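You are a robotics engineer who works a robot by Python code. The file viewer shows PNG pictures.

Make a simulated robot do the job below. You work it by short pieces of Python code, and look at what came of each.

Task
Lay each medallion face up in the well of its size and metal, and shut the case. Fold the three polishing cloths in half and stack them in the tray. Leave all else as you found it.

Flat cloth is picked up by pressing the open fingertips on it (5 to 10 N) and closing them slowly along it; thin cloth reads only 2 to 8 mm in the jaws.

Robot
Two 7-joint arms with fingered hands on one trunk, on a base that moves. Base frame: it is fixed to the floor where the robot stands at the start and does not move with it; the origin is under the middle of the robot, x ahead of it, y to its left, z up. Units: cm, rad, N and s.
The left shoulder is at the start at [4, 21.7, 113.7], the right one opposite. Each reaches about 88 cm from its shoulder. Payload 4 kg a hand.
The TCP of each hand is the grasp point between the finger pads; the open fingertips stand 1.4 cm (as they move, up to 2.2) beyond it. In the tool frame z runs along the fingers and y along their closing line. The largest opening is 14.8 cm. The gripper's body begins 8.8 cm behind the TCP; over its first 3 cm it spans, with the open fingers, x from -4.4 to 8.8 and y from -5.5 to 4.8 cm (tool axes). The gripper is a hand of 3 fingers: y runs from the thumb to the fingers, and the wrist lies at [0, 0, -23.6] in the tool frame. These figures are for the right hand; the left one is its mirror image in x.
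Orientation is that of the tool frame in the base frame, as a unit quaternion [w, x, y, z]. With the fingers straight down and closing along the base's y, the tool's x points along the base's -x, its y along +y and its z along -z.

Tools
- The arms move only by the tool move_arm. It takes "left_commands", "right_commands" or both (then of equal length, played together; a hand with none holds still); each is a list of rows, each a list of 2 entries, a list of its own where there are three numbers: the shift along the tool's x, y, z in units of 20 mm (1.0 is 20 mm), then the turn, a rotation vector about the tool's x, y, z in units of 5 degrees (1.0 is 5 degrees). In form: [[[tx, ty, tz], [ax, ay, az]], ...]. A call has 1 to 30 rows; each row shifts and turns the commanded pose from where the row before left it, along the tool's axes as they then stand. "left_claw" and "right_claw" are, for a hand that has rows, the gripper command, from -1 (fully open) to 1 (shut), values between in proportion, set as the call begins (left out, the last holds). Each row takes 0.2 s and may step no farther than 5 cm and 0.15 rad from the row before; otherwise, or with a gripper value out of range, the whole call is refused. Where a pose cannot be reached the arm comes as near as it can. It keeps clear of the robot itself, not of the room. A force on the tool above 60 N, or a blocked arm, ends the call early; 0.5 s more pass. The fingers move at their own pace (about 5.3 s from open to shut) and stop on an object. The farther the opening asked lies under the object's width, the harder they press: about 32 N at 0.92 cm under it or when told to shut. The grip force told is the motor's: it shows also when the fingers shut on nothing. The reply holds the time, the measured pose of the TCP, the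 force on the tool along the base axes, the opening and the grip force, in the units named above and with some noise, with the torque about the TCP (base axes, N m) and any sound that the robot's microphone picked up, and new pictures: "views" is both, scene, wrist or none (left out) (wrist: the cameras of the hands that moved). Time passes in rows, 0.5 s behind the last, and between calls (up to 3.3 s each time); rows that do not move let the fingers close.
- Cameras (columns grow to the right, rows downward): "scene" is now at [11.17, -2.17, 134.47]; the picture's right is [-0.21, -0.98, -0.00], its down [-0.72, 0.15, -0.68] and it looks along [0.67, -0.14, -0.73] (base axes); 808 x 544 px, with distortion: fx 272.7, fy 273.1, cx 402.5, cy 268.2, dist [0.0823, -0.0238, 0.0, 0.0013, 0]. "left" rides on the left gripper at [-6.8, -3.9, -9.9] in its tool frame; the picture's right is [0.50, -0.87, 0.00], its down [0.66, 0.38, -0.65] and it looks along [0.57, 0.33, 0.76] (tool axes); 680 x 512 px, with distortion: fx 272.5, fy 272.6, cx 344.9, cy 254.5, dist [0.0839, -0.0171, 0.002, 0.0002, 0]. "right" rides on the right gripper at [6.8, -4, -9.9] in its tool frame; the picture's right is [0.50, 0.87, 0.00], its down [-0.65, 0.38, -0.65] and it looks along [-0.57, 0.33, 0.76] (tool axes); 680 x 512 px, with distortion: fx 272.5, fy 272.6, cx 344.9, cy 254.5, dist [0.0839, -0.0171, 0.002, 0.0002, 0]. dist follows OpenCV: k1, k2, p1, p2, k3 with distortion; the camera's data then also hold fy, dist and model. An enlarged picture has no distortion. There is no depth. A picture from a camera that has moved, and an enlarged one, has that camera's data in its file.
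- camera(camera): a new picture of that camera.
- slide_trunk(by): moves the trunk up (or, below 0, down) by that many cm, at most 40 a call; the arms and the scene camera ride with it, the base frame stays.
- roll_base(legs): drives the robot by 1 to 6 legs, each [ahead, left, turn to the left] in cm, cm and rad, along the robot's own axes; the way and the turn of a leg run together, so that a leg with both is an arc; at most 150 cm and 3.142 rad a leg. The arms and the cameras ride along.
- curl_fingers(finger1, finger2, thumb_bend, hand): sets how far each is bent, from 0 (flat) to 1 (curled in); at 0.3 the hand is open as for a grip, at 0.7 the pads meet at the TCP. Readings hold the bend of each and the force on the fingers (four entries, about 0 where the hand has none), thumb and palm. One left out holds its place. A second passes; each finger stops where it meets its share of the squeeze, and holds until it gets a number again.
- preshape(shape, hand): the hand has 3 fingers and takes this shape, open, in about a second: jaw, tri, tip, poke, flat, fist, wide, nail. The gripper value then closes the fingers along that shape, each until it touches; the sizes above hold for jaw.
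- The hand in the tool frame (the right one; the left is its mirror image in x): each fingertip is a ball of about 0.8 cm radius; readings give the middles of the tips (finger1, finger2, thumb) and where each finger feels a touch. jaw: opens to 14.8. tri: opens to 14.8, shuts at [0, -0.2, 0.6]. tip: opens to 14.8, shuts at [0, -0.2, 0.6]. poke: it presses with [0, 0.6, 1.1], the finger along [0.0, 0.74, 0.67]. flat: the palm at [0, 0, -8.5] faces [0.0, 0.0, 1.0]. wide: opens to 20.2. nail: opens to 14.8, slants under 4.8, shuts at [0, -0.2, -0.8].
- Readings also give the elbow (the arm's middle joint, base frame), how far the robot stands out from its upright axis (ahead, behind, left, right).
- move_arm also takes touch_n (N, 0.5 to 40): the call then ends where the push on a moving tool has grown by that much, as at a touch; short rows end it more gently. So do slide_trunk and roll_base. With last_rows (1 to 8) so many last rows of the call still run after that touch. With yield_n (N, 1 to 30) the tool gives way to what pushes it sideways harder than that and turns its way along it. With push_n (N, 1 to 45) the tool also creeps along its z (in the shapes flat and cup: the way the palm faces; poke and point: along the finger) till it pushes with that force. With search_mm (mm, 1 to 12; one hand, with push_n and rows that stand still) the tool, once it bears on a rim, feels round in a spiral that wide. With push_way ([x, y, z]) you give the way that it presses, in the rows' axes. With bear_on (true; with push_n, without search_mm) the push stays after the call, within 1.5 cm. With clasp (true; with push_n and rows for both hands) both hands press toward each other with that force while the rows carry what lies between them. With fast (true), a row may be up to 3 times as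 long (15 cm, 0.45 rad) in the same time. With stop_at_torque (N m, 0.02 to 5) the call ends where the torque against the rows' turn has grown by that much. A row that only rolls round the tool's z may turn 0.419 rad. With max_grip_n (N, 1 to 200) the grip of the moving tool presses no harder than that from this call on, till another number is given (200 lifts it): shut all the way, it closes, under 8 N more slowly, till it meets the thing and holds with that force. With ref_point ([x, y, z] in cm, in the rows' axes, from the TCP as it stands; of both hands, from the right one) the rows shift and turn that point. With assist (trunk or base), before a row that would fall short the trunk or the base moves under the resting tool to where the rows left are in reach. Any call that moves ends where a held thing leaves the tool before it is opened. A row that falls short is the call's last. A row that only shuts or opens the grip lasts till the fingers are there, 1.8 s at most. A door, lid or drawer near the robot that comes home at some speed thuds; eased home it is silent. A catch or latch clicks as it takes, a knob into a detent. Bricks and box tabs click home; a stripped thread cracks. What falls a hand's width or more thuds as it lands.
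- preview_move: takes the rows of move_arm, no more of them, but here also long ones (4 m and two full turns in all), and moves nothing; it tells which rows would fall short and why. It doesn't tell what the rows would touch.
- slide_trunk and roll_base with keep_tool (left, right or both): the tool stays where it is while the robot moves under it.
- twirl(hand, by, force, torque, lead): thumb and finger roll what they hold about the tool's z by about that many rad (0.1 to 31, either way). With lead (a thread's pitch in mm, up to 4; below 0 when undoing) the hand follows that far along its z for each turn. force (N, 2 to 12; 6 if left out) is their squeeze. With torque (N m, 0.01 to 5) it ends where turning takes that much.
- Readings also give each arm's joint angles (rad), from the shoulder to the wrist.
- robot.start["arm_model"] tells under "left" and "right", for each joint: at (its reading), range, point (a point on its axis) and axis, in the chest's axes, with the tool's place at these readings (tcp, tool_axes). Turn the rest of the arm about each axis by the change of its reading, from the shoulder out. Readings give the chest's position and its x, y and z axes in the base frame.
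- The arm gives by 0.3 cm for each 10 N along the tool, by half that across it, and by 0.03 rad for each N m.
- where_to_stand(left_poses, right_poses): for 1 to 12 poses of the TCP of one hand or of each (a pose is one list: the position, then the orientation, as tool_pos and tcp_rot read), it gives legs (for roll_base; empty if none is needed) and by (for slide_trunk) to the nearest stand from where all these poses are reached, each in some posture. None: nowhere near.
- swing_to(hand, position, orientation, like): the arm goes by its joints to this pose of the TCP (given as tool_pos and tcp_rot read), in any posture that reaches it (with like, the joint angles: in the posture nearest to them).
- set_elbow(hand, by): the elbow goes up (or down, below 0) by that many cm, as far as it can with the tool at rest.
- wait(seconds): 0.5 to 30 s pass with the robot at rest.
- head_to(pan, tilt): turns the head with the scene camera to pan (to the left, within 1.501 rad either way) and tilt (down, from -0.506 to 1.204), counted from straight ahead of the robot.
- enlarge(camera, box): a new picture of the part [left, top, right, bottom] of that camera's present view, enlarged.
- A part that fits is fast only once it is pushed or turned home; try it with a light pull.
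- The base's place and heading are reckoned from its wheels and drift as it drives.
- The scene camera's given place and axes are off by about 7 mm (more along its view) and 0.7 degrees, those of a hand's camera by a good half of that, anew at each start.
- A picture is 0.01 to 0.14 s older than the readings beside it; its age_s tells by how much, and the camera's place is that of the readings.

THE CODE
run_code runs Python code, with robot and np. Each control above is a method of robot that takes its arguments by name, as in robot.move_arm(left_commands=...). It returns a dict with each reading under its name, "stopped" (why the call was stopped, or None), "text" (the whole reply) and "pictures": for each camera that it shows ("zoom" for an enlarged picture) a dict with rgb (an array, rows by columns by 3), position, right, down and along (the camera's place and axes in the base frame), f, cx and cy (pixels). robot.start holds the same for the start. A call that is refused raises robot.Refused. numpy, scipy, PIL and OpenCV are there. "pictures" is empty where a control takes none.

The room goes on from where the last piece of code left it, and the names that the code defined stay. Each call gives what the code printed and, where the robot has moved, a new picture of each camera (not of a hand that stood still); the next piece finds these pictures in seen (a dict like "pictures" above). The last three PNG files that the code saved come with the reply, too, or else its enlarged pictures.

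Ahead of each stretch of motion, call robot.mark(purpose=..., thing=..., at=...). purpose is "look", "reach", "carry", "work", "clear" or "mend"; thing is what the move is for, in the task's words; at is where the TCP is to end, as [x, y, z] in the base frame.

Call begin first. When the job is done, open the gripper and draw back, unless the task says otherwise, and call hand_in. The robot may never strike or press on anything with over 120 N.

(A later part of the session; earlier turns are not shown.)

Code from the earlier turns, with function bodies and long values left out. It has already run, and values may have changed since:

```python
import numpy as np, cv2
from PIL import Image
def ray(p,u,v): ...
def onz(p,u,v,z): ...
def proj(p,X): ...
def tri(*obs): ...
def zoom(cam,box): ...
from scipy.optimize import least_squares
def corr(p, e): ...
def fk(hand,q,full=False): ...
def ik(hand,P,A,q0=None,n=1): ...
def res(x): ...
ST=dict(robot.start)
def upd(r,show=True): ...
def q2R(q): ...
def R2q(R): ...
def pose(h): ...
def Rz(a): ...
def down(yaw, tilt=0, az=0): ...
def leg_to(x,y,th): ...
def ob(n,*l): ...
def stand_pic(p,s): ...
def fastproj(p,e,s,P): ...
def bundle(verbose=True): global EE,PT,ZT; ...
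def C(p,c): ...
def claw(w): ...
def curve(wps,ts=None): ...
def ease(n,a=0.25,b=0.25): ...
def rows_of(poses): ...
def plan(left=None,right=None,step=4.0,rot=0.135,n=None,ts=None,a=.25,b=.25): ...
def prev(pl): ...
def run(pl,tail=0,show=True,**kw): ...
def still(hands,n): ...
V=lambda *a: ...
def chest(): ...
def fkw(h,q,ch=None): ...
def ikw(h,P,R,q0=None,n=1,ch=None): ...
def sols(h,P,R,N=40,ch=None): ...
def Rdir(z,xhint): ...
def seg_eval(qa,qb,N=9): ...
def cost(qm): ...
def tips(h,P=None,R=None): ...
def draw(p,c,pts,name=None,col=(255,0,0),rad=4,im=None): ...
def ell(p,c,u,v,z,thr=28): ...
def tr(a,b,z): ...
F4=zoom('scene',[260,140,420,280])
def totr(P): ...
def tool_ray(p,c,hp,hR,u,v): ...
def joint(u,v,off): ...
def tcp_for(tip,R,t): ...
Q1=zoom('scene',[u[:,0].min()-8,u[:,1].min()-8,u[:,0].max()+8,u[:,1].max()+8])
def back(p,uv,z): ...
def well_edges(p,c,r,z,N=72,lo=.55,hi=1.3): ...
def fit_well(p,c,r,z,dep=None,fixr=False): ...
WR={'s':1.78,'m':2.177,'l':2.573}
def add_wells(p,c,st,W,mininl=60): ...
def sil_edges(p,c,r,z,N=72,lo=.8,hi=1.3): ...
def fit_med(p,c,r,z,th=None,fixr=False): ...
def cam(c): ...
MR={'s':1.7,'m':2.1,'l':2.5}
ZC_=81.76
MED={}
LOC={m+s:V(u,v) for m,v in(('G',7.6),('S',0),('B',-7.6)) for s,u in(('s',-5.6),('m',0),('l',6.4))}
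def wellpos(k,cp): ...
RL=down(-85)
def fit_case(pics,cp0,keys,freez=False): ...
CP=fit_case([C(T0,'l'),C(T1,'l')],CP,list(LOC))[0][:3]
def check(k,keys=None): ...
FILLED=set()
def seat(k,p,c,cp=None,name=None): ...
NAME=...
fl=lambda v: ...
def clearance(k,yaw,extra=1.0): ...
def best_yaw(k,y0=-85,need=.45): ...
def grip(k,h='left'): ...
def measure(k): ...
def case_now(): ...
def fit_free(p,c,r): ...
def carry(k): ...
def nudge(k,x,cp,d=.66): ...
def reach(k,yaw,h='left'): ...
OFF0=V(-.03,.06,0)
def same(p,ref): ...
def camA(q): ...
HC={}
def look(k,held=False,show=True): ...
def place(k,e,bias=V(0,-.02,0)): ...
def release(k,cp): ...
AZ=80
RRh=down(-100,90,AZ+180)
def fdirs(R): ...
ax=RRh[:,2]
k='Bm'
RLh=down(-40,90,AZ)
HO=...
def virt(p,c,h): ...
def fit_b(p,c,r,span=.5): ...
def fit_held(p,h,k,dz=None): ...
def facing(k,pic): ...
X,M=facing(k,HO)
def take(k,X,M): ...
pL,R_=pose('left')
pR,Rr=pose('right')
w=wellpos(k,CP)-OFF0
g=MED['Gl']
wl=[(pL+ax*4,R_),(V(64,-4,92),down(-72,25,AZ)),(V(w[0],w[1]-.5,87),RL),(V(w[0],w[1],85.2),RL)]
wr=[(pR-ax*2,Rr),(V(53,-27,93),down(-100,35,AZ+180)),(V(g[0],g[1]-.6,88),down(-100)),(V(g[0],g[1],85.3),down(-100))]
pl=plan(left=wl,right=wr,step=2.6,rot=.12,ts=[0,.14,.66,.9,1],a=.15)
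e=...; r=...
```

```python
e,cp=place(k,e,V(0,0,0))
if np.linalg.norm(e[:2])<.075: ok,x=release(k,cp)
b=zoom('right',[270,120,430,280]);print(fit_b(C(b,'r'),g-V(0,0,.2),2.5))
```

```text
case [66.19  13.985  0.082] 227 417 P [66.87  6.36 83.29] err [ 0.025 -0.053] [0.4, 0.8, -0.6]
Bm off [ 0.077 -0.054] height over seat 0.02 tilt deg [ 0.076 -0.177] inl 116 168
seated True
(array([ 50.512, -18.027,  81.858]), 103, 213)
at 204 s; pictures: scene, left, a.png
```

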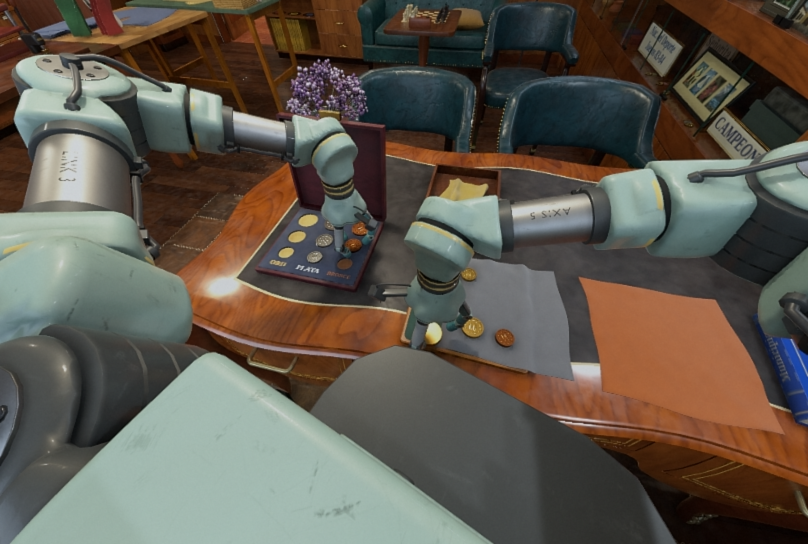

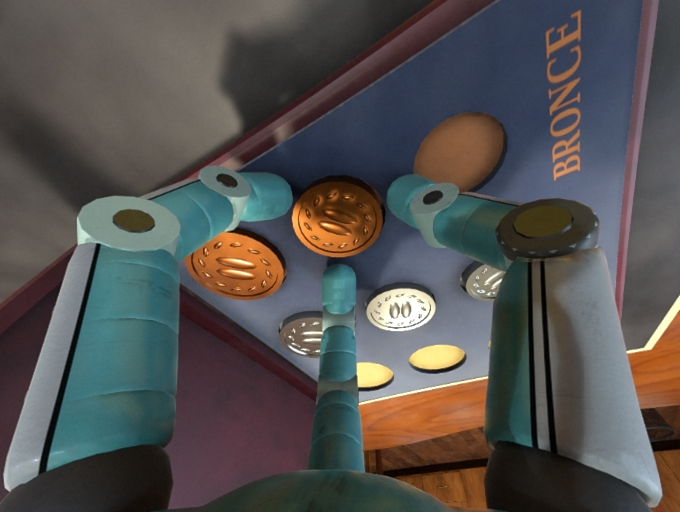

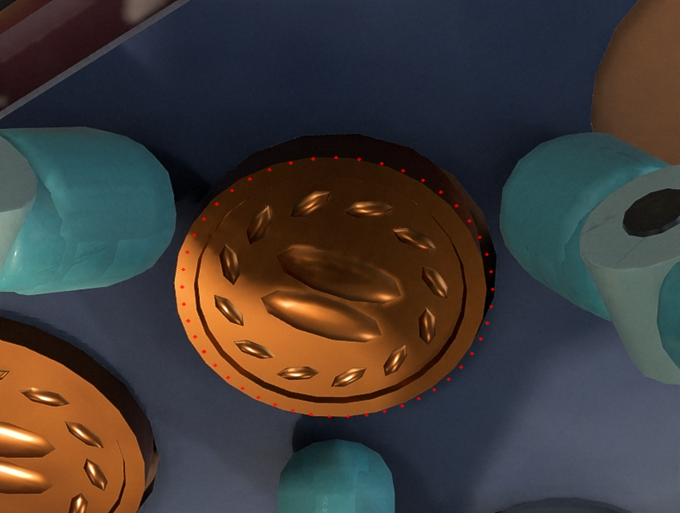

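```python
k='Gl';H=V(56,-24,100);Rk=down(-100)
pL,R_=pose('left');pR,_=pose('right')
robot.mark(purpose='reach',thing=NAME[k],at=[50.48,-17.98,82.6])
wl=[(pL+V(0,0,2.5),RL),(V(64,5,91),down(-74,20,AZ)),(V(61,2,97),down(-52,62,AZ))]
wr=[(V(50.48,-17.98,84.5),Rk),(V(50.48,-17.98,82.72),Rk)]
pl=plan(left=wl,right=wr,step=2.6,rot=.135,ts={'left':[0,.16,.5,1],'right':[0,.4,1]})
r=prev(pl)
if 'every row' in r['text']:
    r=run(pl,right_claw=claw(5.75))
    r=run(still(['right'],2),push_n=4.5)
    r=run(still(['right'],4),push_n=4,right_claw=claw(4.2),max_grip_n=12);print(ST['right_fingertips'])
    robot.mark(purpose='carry',thing=NAME[k],at=fl(H))
    p,R=pose('right');r=run(plan(right=[(p+V(0,0,2),R)],n=4));print(ST['right_fingertips'])
    b2=zoom('right',[280,155,420,295])
```

```text
15 rows: every row is in reach
left fingertips at the last pose, as now bent (base frame): [[64.0, 0.6, 97.4], [60.3, 3.0, 94.1], [58.6, 0.7, 98.8]]
right fingertips at the last pose, as now bent (base frame): [[53.0, -15.2, 82.1], [51.7, -21.6, 82.1], [46.9, -17.4, 82.2]]
t=207.9 stop=None
 left p=[61.03  1.97 97.03] F=[2.3 1.6 1.6] w=4.96 g=0.1 ff=[0.0, 0.0, 0.1, 0.1, 0.1, 0.0]
 right p=[ 50.51 -18.03  82.73] F=[ 0.2 -0.1  0.9] w=5.60 g=0.1 ff=[0.1, 0.0, 0.1, 0.1, 0.0, 0.0] 
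t=208.5 stop=None
 left p=[61.01  1.97 97.02] F=[2.7 1.4 1.5] w=4.96 g=0.1 ff=[0.0, 0.1, 0.0, 0.0, 0.1, 0.0]
 right p=[ 50.51 -18.    82.69] F=[-0.2 -0.6  2.9] w=5.63 g=0.1 ff=[0.0, 0.1, 0.0, 0.0, 0.0, 0.1] 
t=210.5 stop=None
 left p=[61.01  1.98 97.02] F=[2.8 1.7 1.2] w=4.96 g=0.1 ff=[0.1, 0.1, 0.0, 0.0, 0.1, 0.1]
 right p=[ 50.53 -18.    82.63] F=[-0.1 -0.1  3.8] w=4.58 g=12.1 ff=[10.5, 9.3, 0.1, 0.1, 11.1, 0.1] 
[[2.45, 1.62, 0.57], [-2.72, 1.6, 0.49], [0.01, -2.92, 0.67]]
t=211.7 stop=stopped in row 4 (right hand): the held thing left the tool; the commanded pose is now the measured one
 left p=[61.02  1.97 97.02] F=[2.5 1.6 1.5] w=4.96 g=0.0 ff=[0.0, 0.0, 0.0, 0.1, 0.0, 0.0]
 right p=[ 50.51 -18.01  84.45] F=[-0.5 -0.3 -0.3] w=4.06 g=0.1 ff=[0.0, 0.1, 0.0, 0.0, 0.0, 0.1] 
[[2.37, 1.4, 0.64], [-2.44, 1.33, 0.51], [-0.02, -2.82, 0.64]]
at 212 s; pictures: scene, right, left, 280_zoom.png
```

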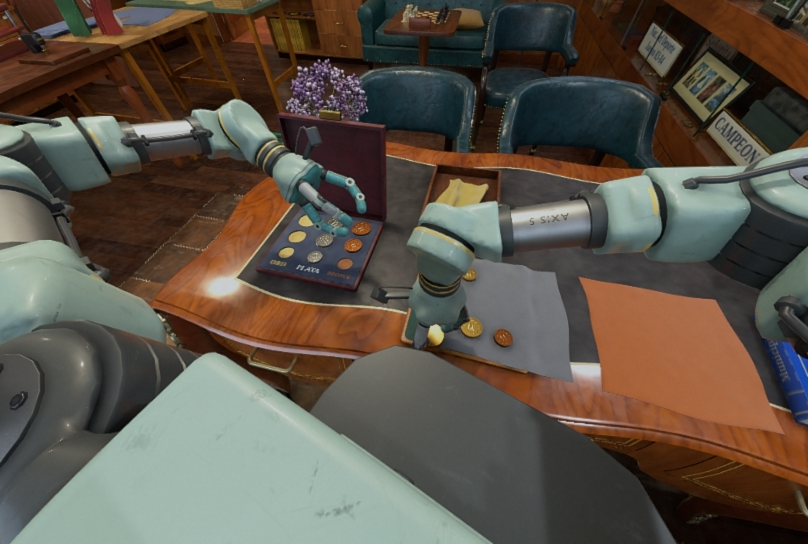

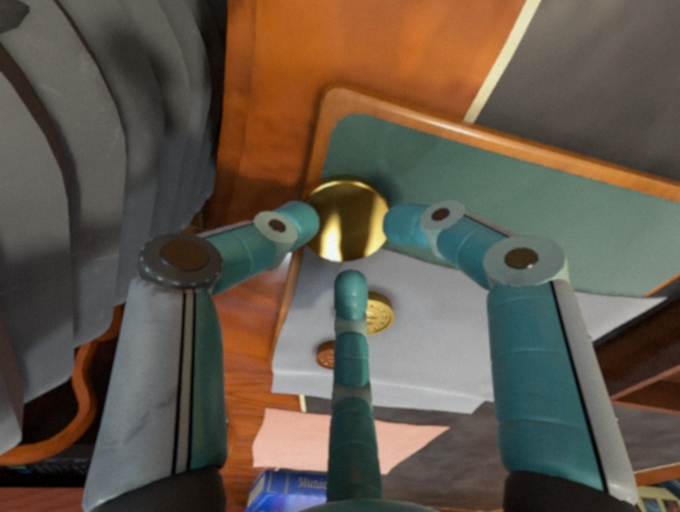

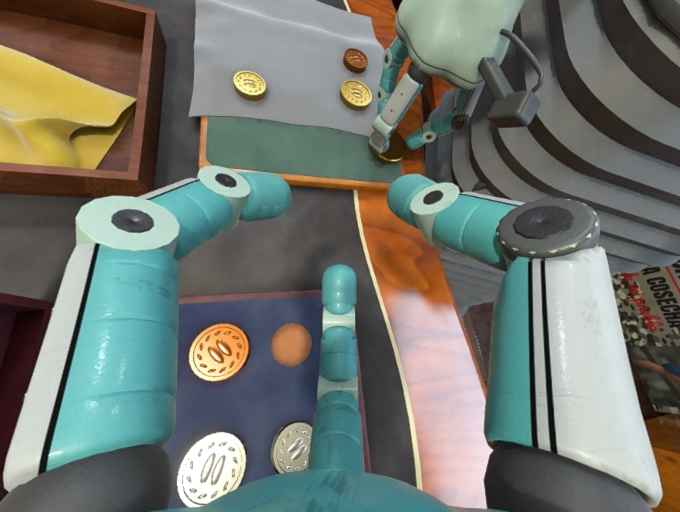

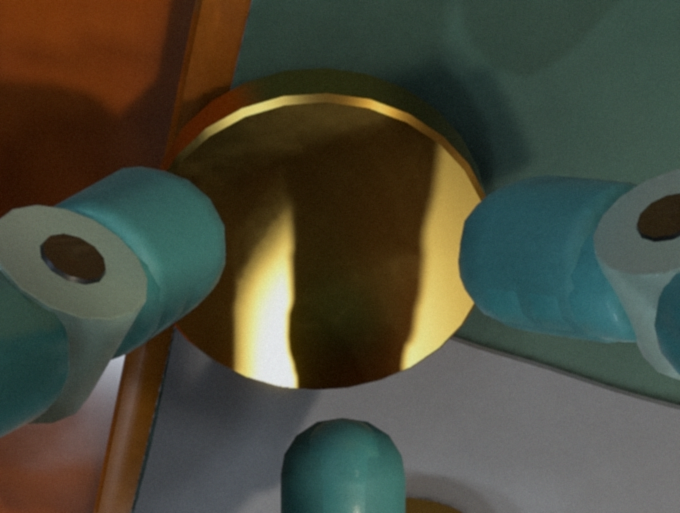

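```python
q=C(b2,'r');print(fit_b(q,V(50.1,-18,81.9),2.5))
Vr=cam('right');vr=C(Vr,'r');print('cloth edge',[onz(q,u,v,81.1) for u,v in[(457,339),(560,372),(679,402),(172,335),(135,510)]])
print('board rim',[onz(q,u,v,81.1) for u,v in[(200,0),(175,130),(125,360),(100,510)]])
Vl=zoom('left',[330,60,470,190]);print(fit_b(C(Vl,'l'),V(50.1,-18,82.0),2.5))
print(ST['right_joint angles'])
for yaw in(-170,):
    T=[V(50.1,-18,81.1)+rr*V(np.cos(a),np.sin(a),0) for a in np.radians(np.array([-90,30,150])+yaw) for rr in(3.1,3.6)]
    draw(Vr,'r',T,'a.png')
```

```text
(array([ 50.093, -18.167,  82.288]), 76, 179)
cloth edge [array([ 53.124, -19.703,  81.1  ]), array([ 55.099, -19.774,  81.1  ]), array([ 57.418, -19.691,  81.1  ]), array([ 48.624, -21.225,  81.1  ]), array([ 49.033, -25.749,  81.1  ])]
board rim [array([ 47.579, -15.64 ,  81.1  ]), array([ 47.737, -17.557,  81.1  ]), array([ 48.009, -22.027,  81.1  ]), array([ 48.391, -25.978,  81.1  ])]
(array([ 50.156, -18.247,  82.099]), 62, 207)
[1.653, -0.124, -1.834, 1.845, -2.016, 1.524, -1.628]
at 212 s; pictures: a.png
```

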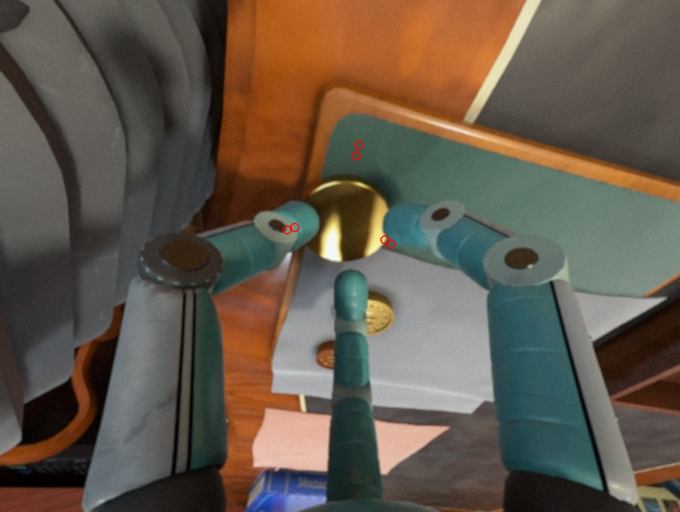

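```python
Rk=down(-162);t=V(50.17,-18.25,82.66)
robot.mark(purpose='mend',thing=NAME[k],at=fl(t))
r=run(plan(right=[(t+V(0,0,1.7),down(-156)),(t,Rk)],ts=[0,.7,1],rot=.2,step=.9) if 0 else plan(right=[(t+V(0,0,1.7),down(-157)),(t,Rk)],ts=[0,.7,1],rot=.14,step=.9),right_claw=claw(5.9),show=False)
r=run(still(['right'],3),push_n=8)
r=run(still(['right'],5),push_n=8,right_claw=claw(4.2),max_grip_n=10);print(ST['right_fingertips'])
z=zoom('right',[280,155,420,295])
if ST['right_width']>4.68:
    p,R=pose('right');r=run(plan(right=[(p+V(0,0,1.6),R)],n=5),tail=1);print(ST['right_fingertips'])
    b2=zoom('right',[280,155,420,295])
```

```text
t=215.6 stop=None
 left p=[60.99  1.96 97.03] F=[3.1 1.4 2. ] w=4.96 g=0.1 ff=[0.0, 0.0, 0.0, 0.1, 0.1, 0.0]
 right p=[ 50.16 -18.2   82.53] F=[0.2 0.1 8.9] w=5.95 g=0.2 ff=[3.7, 0.0, 0.1, 0.0, 4.2, 0.1] 
t=217.6 stop=None
 left p=[60.99  1.97 97.03] F=[3.  1.4 1.7] w=4.96 g=0.0 ff=[0.0, 0.1, 0.0, 0.0, 0.0, 0.0]
 right p=[ 50.16 -18.2   82.48] F=[-1.3  0.1  8.5] w=4.86 g=9.5 ff=[11.4, 8.5, 0.0, 0.0, 12.4, 0.1] 
[[2.64, 1.59, 0.51], [-2.63, 1.36, 0.54], [-0.06, -3.06, 0.52]]
t=219.0 stop=None
 left p=[61.03  1.98 97.02] F=[3.  1.6 1.7] w=4.96 g=0.1 ff=[0.0, 0.1, 0.1, 0.1, 0.0, 0.0]
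 right p=[ 50.12 -18.25  83.76] F=[ 0.3 -0.1 -1.3] w=4.80 g=10.4 ff=[8.7, 7.8, 0.0, 0.1, 7.2, 0.0] 
[[2.64, 1.59, 0.51], [-2.49, 1.4, 0.47], [-0.06, -3.06, 0.52]]
at 219 s; pictures: scene, right, 287_zoom.png, 289_zoom.png
```

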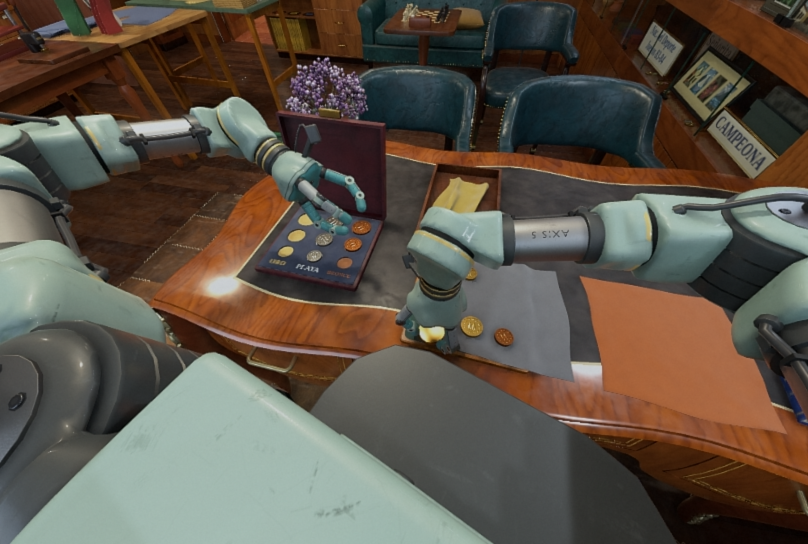

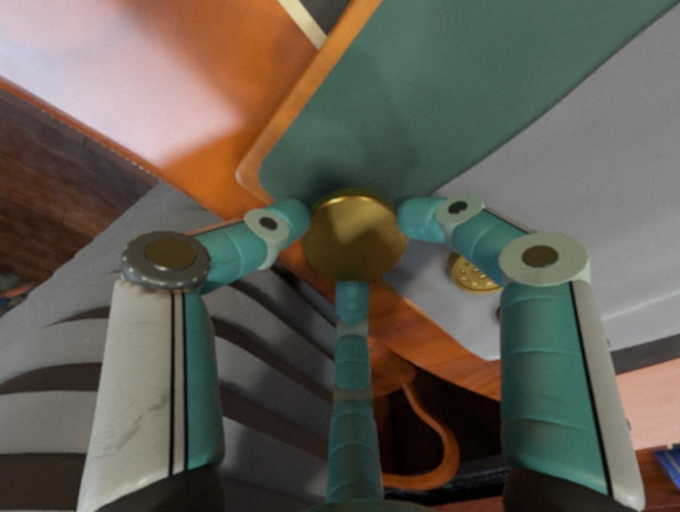

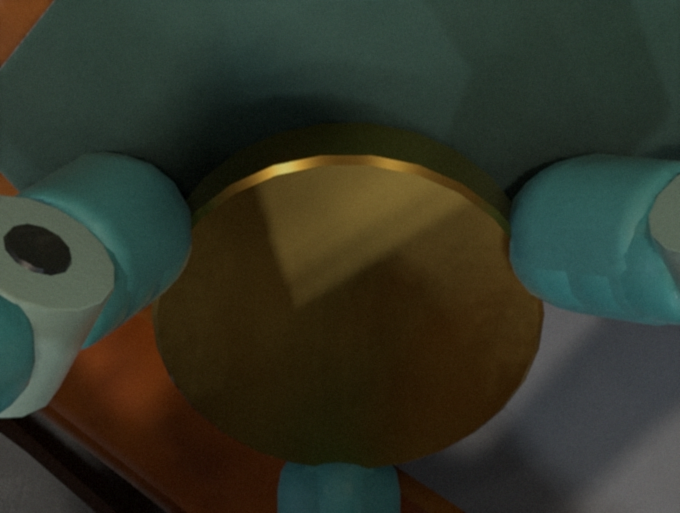

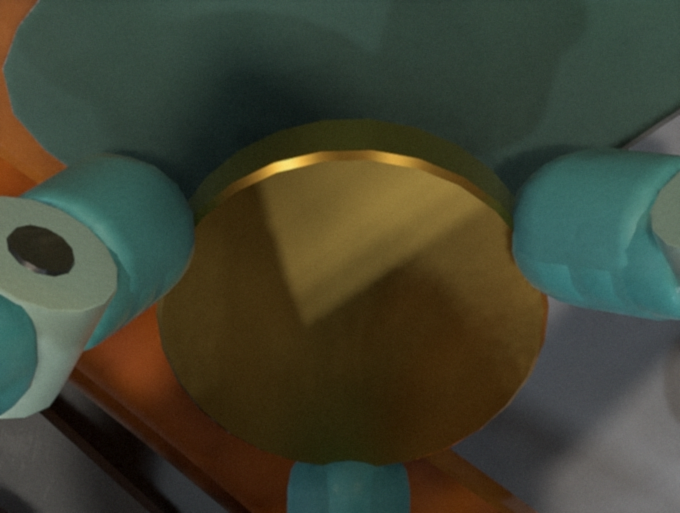

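```python
H=V(58,-26,100)
robot.mark(purpose='carry',thing=NAME[k],at=fl(H))
pl=plan(right=[(V(52,-20,86.5),down(-155,5,AZ+180)),(V(56.5,-26,92),down(-130,38,AZ+180)),(H,RRh)],left=[(H+ax*24+V(0,0,-2),down(-47,72,AZ)),(H+ax*17+V(0,0,-.6),down(-42,85,AZ)),(H+ax*5.5,RLh)],step=2.2,rot=.115,ts=[0,.16,.52,1])
r=prev(pl)
if 'every row' in r['text']:
    r=run(pl,tail=1,left_claw=claw(6.4));print(ST['right_elbow'],ST['right_fingertips'])
    if not r['stopped']:
        HO=zoom('left',[270,115,410,255]);X,M=facing(k,HO)
```

```text
23 rows: every row is in reach
left fingertips at the last pose, as now bent (base frame): [[62.0, -21.7, 100.0], [57.3, -20.9, 97.2], [57.3, -21.0, 102.7]]
right fingertips at the last pose, as now bent (base frame): [[59.7, -25.8, 102.7], [59.6, -25.8, 97.5], [55.1, -25.0, 100.0]]
t=224.0 stop=None
 left p=[ 58.95 -20.57 100.  ] F=[4.3 2.2 2.4] w=6.50 g=0.1 ff=[0.1, 0.0, 0.0, 0.1, 0.0, 0.0]
 right p=[ 58.09 -26.03 100.02] F=[-1.4 -1.9 -4.8] w=4.58 g=10.4 ff=[8.8, 8.7, 0.0, 0.0, 7.1, 0.0] 
[35.71, -69.6, 93.3] [[2.64, 1.59, 0.51], [-2.55, 1.47, 0.57], [-0.07, -3.0, 0.56]]
expected [ 0.026 -0.111 -4.176] seen [-0.182 -0.111 -4.386] 112 242
at 224 s; pictures: scene, right, left, a.png
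```

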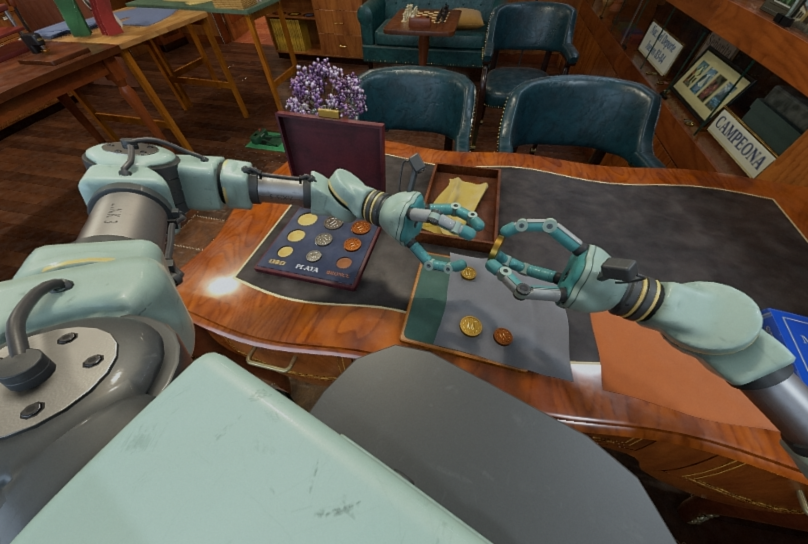

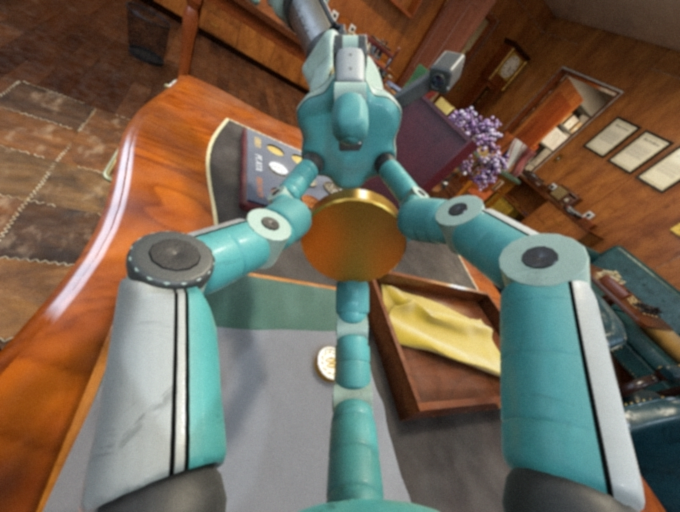

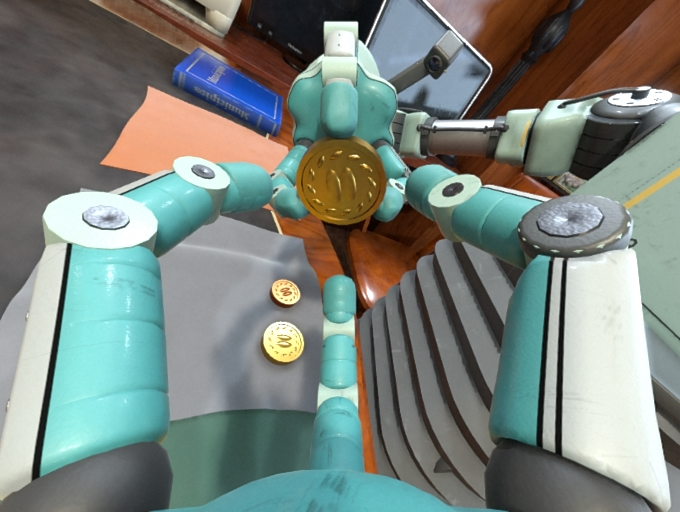

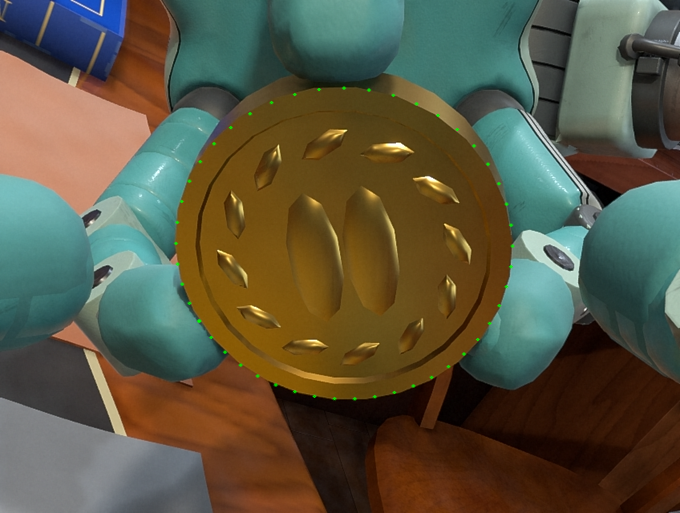

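```python
ok=take(k,X,M);print(ok)
if ok:
    robot.mark(purpose='carry',thing=NAME[k],at=fl(wellpos(k,CP)+V(0,0,1.5)))
    r=run(still(['right'],3),right_claw=claw(6.2))
    pL,R_=pose('left');pR,Rr=pose('right');w=wellpos(k,CP)-OFF0
    wl=[(pL+ax*4,R_),(V(63,2,93),down(-72,25,AZ)),(V(w[0]-2,w[1]-2,87.5),RL),(V(w[0],w[1],85.2),RL)]
    wr=[(pR-ax*3,Rr),(V(55,-44,97),down(-100,38,AZ+180)),(V(53.5,-52,95),down(-100,4,AZ+180)),(V(53.5,-53,95),down(-100))]
    pl=plan(left=wl,right=wr,step=2.8,rot=.12,ts=[0,.13,.6,.88,1],a=.15)
    r=prev(pl)
    if 'every row' in r['text'] and ST['left_grasp_force']>5:
        r=run(pl);print(ST['left_fingertips'])
        if not r['stopped']:e,cp,n=look(k,True)
```

```text
before closing [-0.051  0.037 -0.432] 83 236
grip 4.67 10.2 [8.1, 7.4, 0.0, 0.1, 8.8, 0.0] [[-2.66, 1.38, 0.55], [2.57, 1.51, 0.51], [-0.01, -3.08, 0.48]] [3.7, 1.2, 3.7]
4.7 [8.4, 9.6, 0.0, 0.0, 6.3, 0.1] [-1.0, -1.5, -5.8]
True
t=228.8 stop=None
 left p=[ 58.34 -24.48 100.16] F=[4.3 2.2 2.3] w=4.70 g=9.6 ff=[8.3, 8.4, 0.0, 0.0, 7.9, 0.0]
 right p=[ 58.05 -26.05 100.05] F=[-1.6 -2.2 -3.5] w=6.18 g=0.0 ff=[0.0, 0.0, 0.1, 0.0, 0.0, 0.0] 
(36 rows, merged)
36 rows: left hand would fall short: row 23, 24, 25, 26, 27, 28, 29, 30 (row 23: joint 3, 7 at its end (1 is at the shoulder); short by 4.3 cm and 0.105 rad; another posture of the arm reaches the last pose; with assist the robot looks for a place from which the rows are in reach)
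left fingertips at the last pose, as now bent (base frame): [[73.6, 19.4, 84.5], [73.1, 24.6, 84.5], [68.9, 21.6, 84.5]]
right fingertips at the last pose, as now bent (base frame): [[56.0, -50.0, 94.4], [54.9, -56.6, 94.4], [49.8, -52.3, 94.3]]
at 229 s; pictures: scene, right, left, 296_zoom.png
```

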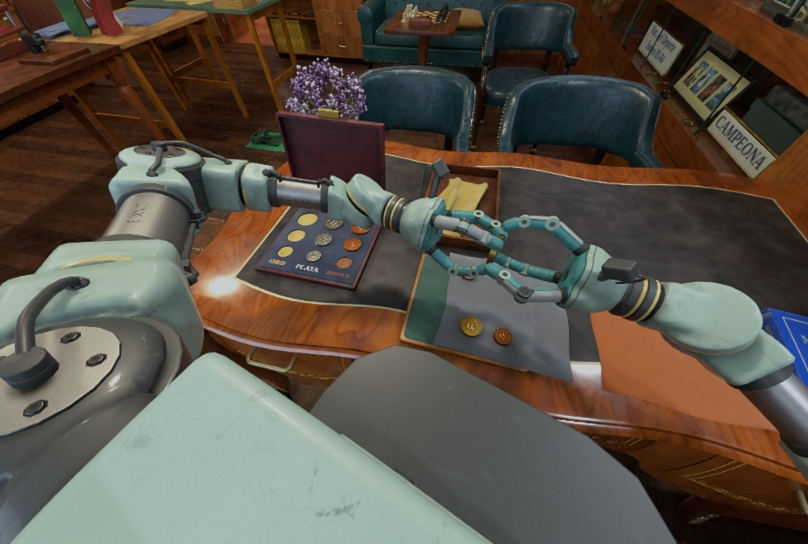

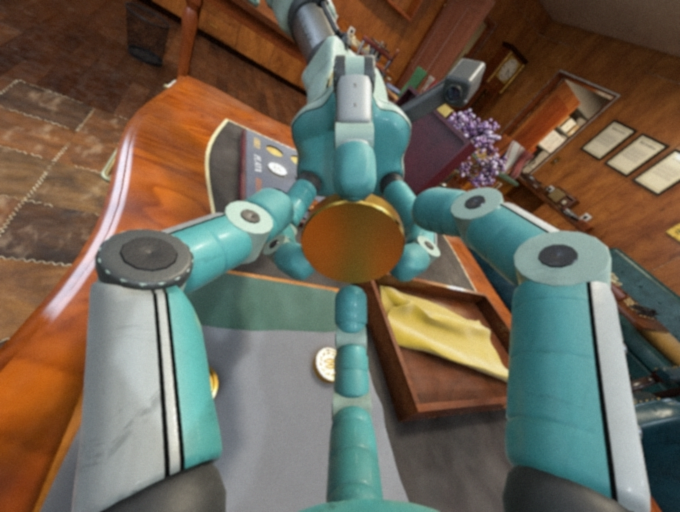

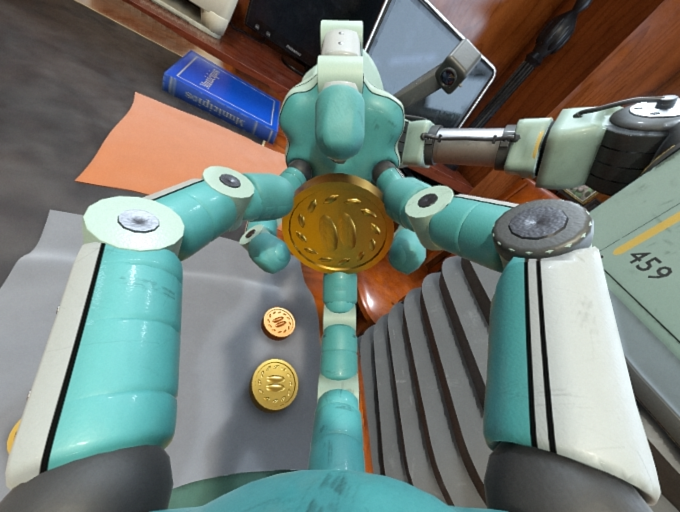

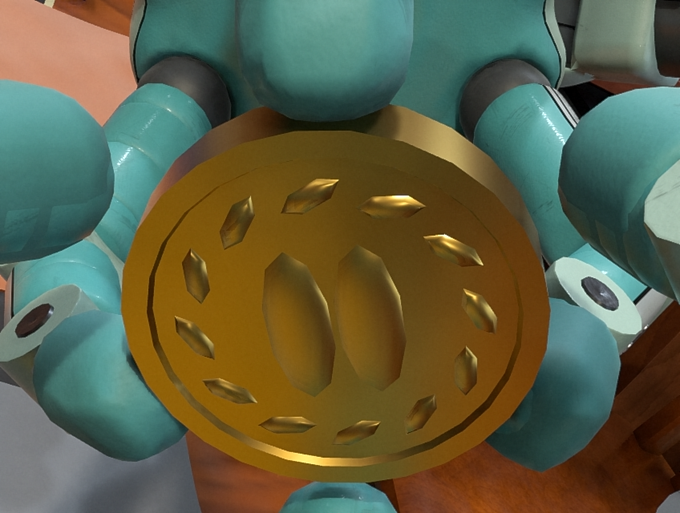

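```python
LZ=zoom('scene',[250,95,410,300])
cx_=V(np.cos(CP[2]),np.sin(CP[2]),0);cy_=V(-cx_[1],cx_[0],0);CC=V(CP[0],CP[1],0)
def tocase(P): return V((P-CC)@cx_,(P-CC)@cy_,P[2])
def cs(u,v,z): return CC+u*cx_+v*cy_+V(0,0,z)
q1=C(Q1,'s')
print('base top corners',[tocase(onz(q1,u,v,81.45)) for u,v in[(120,384),(604,485),(738,155),(333,92)]])
print('insert corners',[tocase(onz(q1,u,v,81.76)) for u,v in[(134,373),(586,467),(720,154),(339,93)]])
Image.fromarray(F4['rgb']).save('a.png');Image.fromarray(LZ['rgb']).save('b.png')
```

```text
base top corners [array([-11.745,  12.133,  81.45 ]), array([-11.847, -12.865,  81.45 ]), array([ 10.741, -12.553,  81.45 ]), array([10.594, 12.164, 81.45 ])]
insert corners [array([-11.166,  11.578,  81.76 ]), array([-11.289, -11.838,  81.76 ]), array([ 10.271, -11.674,  81.76 ]), array([10.268, 11.509, 81.76 ])]
at 229 s; pictures: a.png, b.png
```

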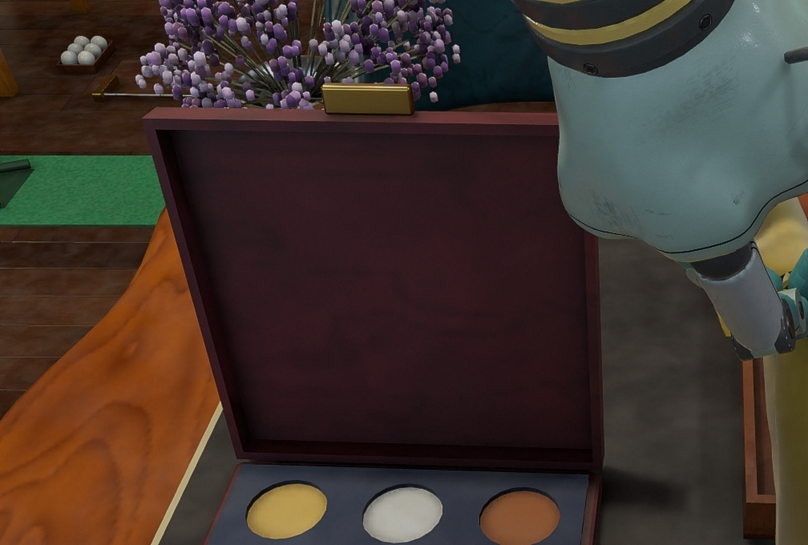

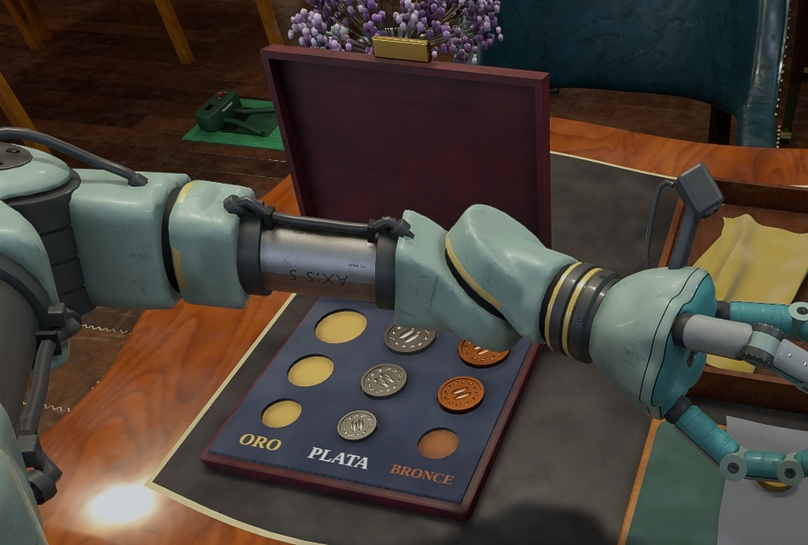

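```python
lz=C(LZ,'s')
def onplane(p,u,v,P0,n):
    o,d=ray(p,u,v);return o+d*((P0-o)@n)/(d@n)
for n_,u,v,side in[('TL rim',260,51,12.4),('TL back',271,44,12.4),('TR rim',541,79,-12.4),('TR back',549,72,-12.4)]:
    print(n_,tocase(onplane(lz,u,v,cs(0,side,0),cy_)))
f4=stand_pic(C(F4,'s'),[.04,-.05,-.005])
for n_,a,b in[('TL rim',(143,119),(260,51)),('TL back',(152,108),(271,44)),('tab TL',(322,86),(372,38)),('tab BR',(414,114),(430,62)),('tab TR',(411,86),(430,42))]:
    X_,e_=tri((f4,*a),(lz,*b));print(n_,tocase(X_),e_)
print('hinge side',tocase(onplane(q1,331,88,cs(0,12.4,0),cy_)),tocase(onplane(q1,736,150,cs(0,-12.4,0),cy_)),tocase(onplane(q1,748,134,cs(0,-12.4,0),cy_)))
RL=down(-68)
wl=[(pL+ax*4,R_),(V(63,2,93),down(-60,25,AZ)),(V(w[0]-2,w[1]-2,87.5),RL),(V(w[0],w[1],85.2),RL)]
pl=plan(left=wl,right=wr,step=3.2,rot=.14,ts=[0,.13,.6,.88,1],a=.15)
r=prev(pl)
```

```text
TL rim [ 15.08   12.4   103.951]
TL back [ 16.826  12.4   103.803]
TR rim [ 15.336 -12.4   103.93 ]
TR back [ 17.514 -12.4   103.514]
TL rim [ 15.712  12.895 103.63 ] [0.01, 0.01]
TL back [ 18.328  13.571 103.01 ] [0.08, 0.08]
tab TL [ 17.168   2.771 104.975] [0.0, 0.0]
tab BR [ 16.849  -2.246 103.608] [0.04, 0.04]
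tab TR [ 17.882  -2.06  104.744] [0.04, 0.04]
hinge side [10.84  12.4   81.506] [ 10.911 -12.4    81.639] [ 13.135 -12.4    80.901]
(32 rows, merged)
32 rows: every row is in reach
left fingertips at the last pose, as now bent (base frame): [[74.3, 20.0, 84.5], [72.3, 24.9, 84.5], [69.1, 20.8, 84.5]]
right fingertips at the last pose, as now bent (base frame): [[56.0, -50.1, 94.4], [54.9, -56.7, 94.4], [49.8, -52.3, 94.4]]
at 229 s; pictures: scene
```

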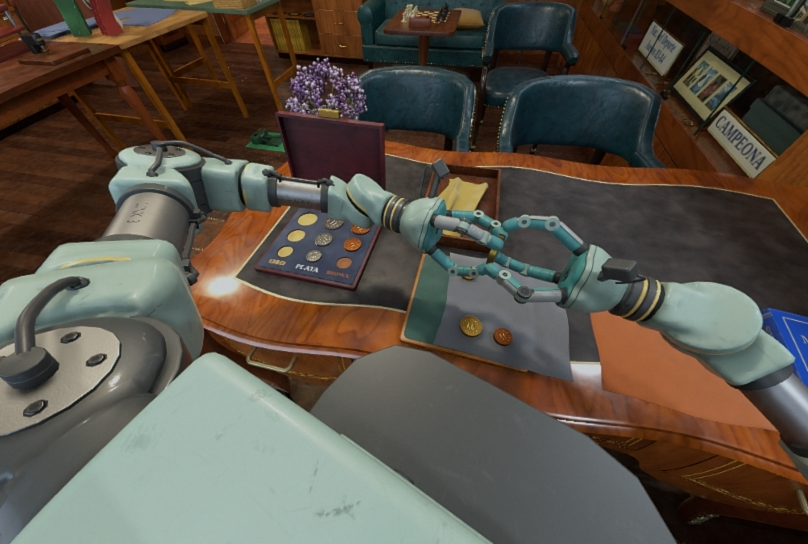

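```python
pl=plan(left=wl,right=wr,n=30,ts=[0,.13,.6,.88,1],a=.13,b=.2)
print(max(np.radians(np.linalg.norm(r_[1])*5) for o_ in pl.values() for r_ in o_))
r=run(pl);print(ST['left_fingertips'],ST['left_joint angles'])
if not r['stopped']:e,cp,n=look(k,True)
```

```text
0.09460008649831297
t=235.2 stop=None
 left p=[71.85 21.96 84.97] F=[-0.1  0.5 -0.5] w=4.70 g=10.4 ff=[7.9, 8.0, 0.0, 0.0, 8.6, 0.0]
 right p=[ 53.54 -52.92  94.98] F=[ 0.6 -0.1  0.1] w=6.21 g=0.1 ff=[0.0, 0.0, 0.0, 0.0, 0.0, 0.1] 
[[-2.66, 1.38, 0.55], [2.57, 1.51, 0.51], [-0.04, -3.03, 0.63]] [1.868, 1.192, -2.18, 1.354, -1.826, 1.511, -2.92]
held [-0.053  0.013 -0.284] 87 212
case [66.231 13.94   0.085] 256 344 P [71.85 21.96 84.97] err [-0.163 -0.085] [-0.1, 0.5, -0.5]
at 235 s; pictures: scene, right, left, h.png
```

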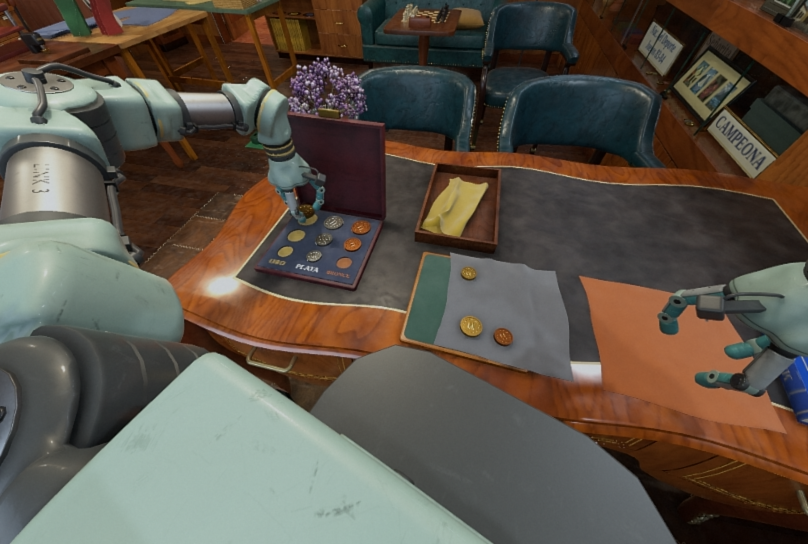

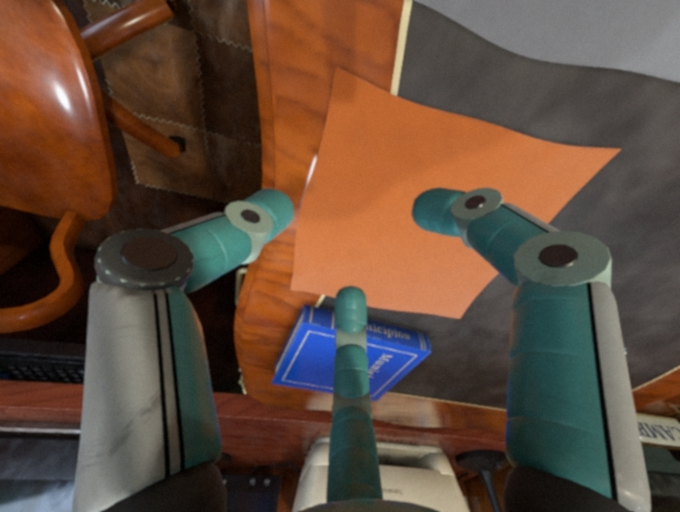

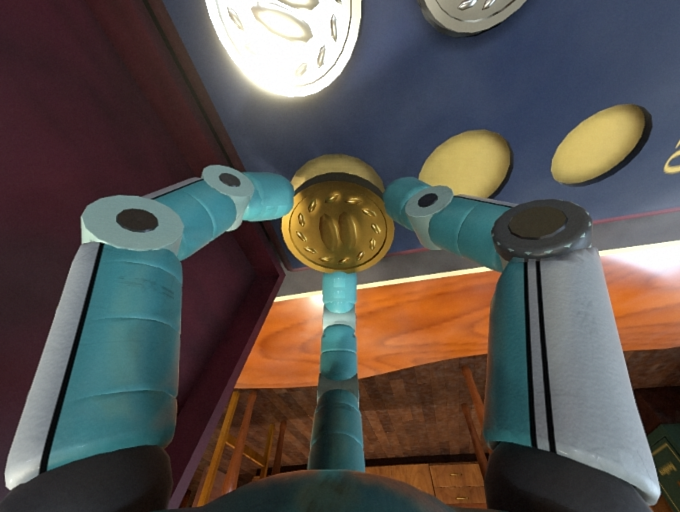

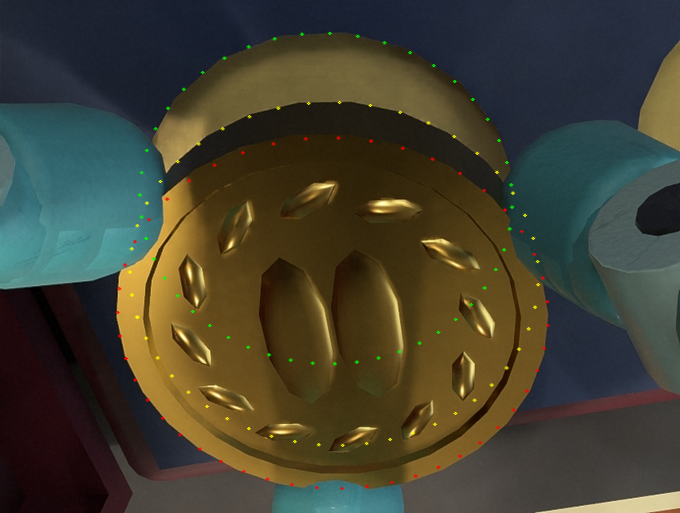

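```python
e,cp=place(k,e,V(0,0,0))
if np.linalg.norm(e[:2])<.075: ok,x=release(k,cp)
```

```text
case [66.493 14.211  0.126] 85 273 P [72.03 22.03 83.27] err [ 0.083 -0.514] [-0.4, 0.6, -0.5]
case [66.188 14.016  0.086] 156 270 P [71.95 22.48 83.26] err [-0.022  0.363] [0.7, -0.2, -0.5]
case [66.206 13.952  0.086] 138 258 P [71.95 22.15 83.25] err [-0.02   0.086] [0.6, 1.6, -0.8]
at 238 s; pictures: scene, left, 311_zoom.png, 314_zoom.png, 317_zoom.png
```

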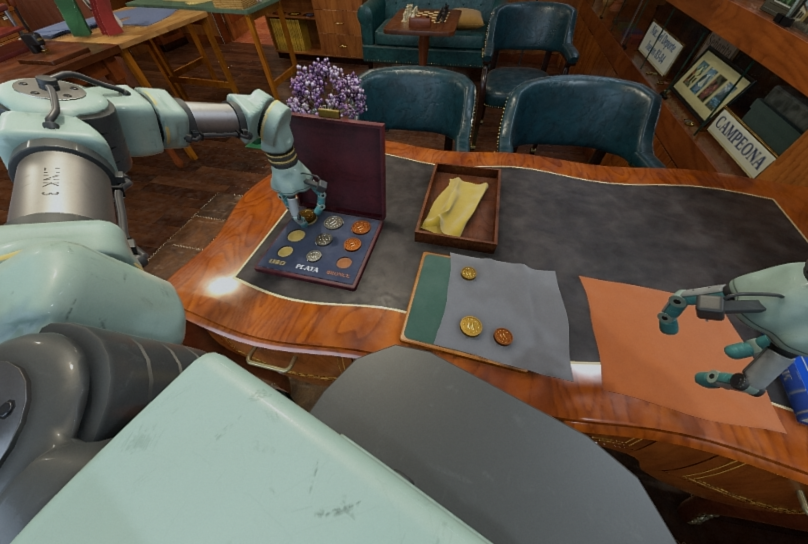

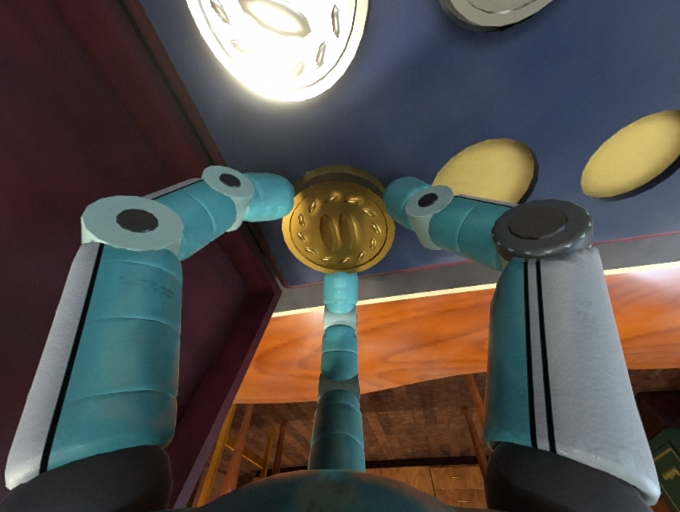

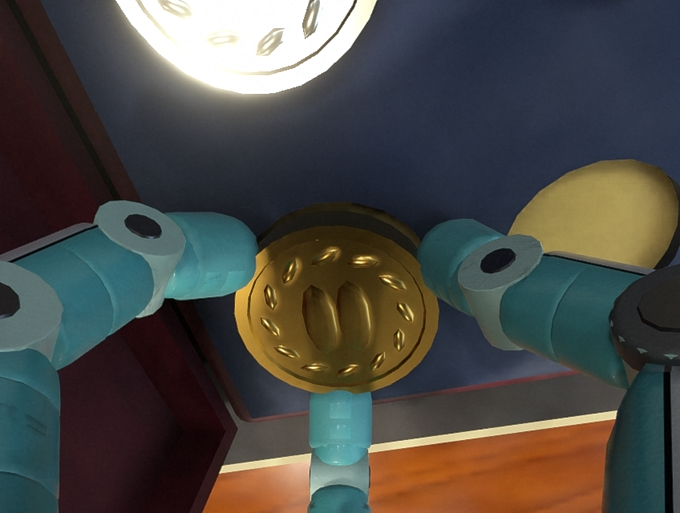

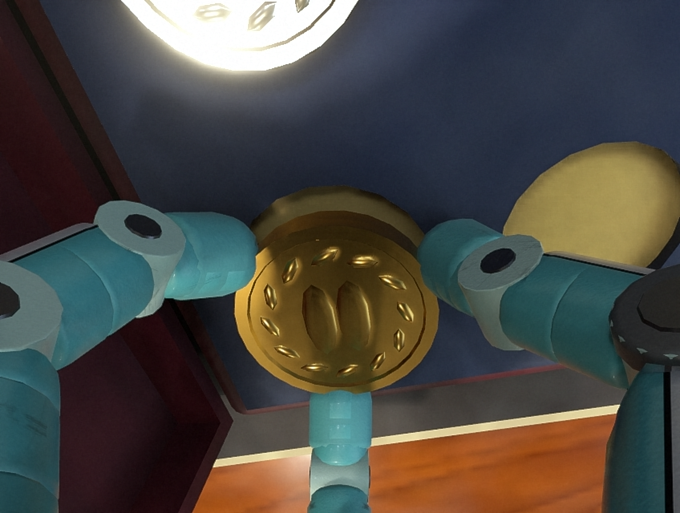

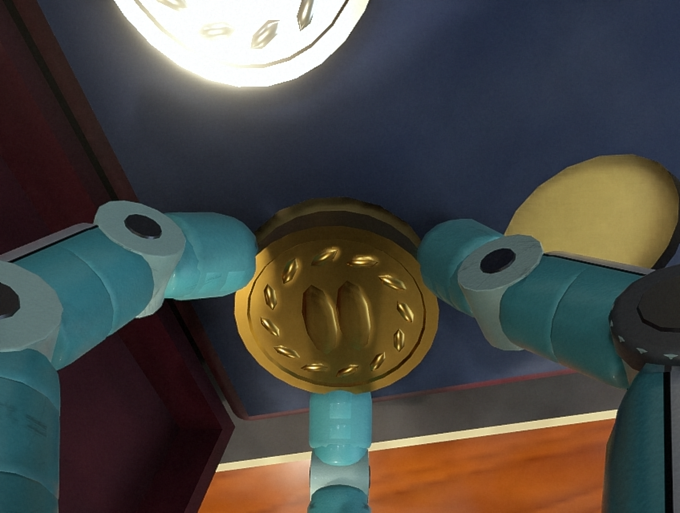

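```python
CP=V(66.19,13.95,.0842)
def fit_case2(pics,keys):
    data=[]
    for p in pics:
        for k_ in keys:
            uv=well_edges(p,wellpos(k_,CP),WR[k_[1]],ZC_-.1,N=90,lo=.7,hi=1.22)
            if len(uv)>8:
                T=back(p,uv,ZC_)[:,:2];data.append((k_,T,back(p,uv,ZC_-1)[:,:2]-T))
    if not data:return CP.copy(),0,0
    def f(x):
        c=[x[0],x[1],CP[2]]
        return np.concatenate([np.maximum(np.linalg.norm(T-wellpos(k_,c)[:2],axis=1),np.linalg.norm(T+D*.345-wellpos(k_,c)[:2],axis=1))-WR[k_[1]] for k_,T,D in data])
    x=CP[:2].copy()
    for sc in(.05,.015):s=least_squares(f,x,loss='cauchy',f_scale=sc,bounds=(CP[:2]-.25,CP[:2]+.25));x=s.x
    return V(x[0],x[1],CP[2]),int((abs(s.fun)<.03).sum()),len(s.fun)
def look(k,held=False):
    a=cam('left');b=same(zoom('left',[190,50,490,340]),a);qa=C(a,'l')
    free=[x for x in LOC if x not in FILLED and (held or x!=k)]
    cp,n,m=fit_case2([qa,C(b,'l')],free)
    P,R=pose('left')
    if held:
        b2=same(zoom('left',[275,145,405,280]),a);o,n2,m2=fit_held(C(b2,'l'),'left',k);HC[k]=camA(qa).T@(P+o-qa['position']);print('held',o,n2,m2)
        t=np.linspace(0,6.283,48);ring=np.c_[np.cos(t),np.sin(t),0*t]
        im=draw(b2,'l',ring*MR[k[1]]+P+o,rad=1);draw(b2,'l',ring*MR[k[1]]+P+o-V(0,0,.85),col=(255,255,0),rad=1,im=im);draw(b2,'l',ring*WR[k[1]]+wellpos(k,cp[:3]),'h.png',col=(0,255,0),rad=1,im=im)
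        HC['cp']=cp
    elif n<50:cp=HC['cp']
    X=qa['position']+camA(qa)@HC[k];e=X-wellpos(k,cp[:3]);print('case',cp[:3],n,m,'P',P,'err',e[:2],ST['left_contact_force'])
    return e,cp[:3],999
HC['cp']=CP
e,cp,n=look(k)
P,R=pose('left');run(plan(left=[(P-V(e[0],e[1],0.03),RL)],n=1),show=False)
e,cp,n=look(k)
if np.linalg.norm(e[:2])<.07: ok,x=release(k,cp)
```

```text
case [66.189 13.946  0.084] 135 158 P [71.95 22.15 83.25] err [-0.02   0.105] [0.6, 1.6, -0.8]
case [66.19  13.95   0.084] 133 151 P [72.   22.09 83.25] err [0.027 0.048] [-0.1, 1.5, -0.9]
Gl off [-0.049 -0.269] height over seat 0.12 tilt deg [2.273 2.777] inl 95 168
seated False
at 240 s; pictures: scene, left, a.png
```

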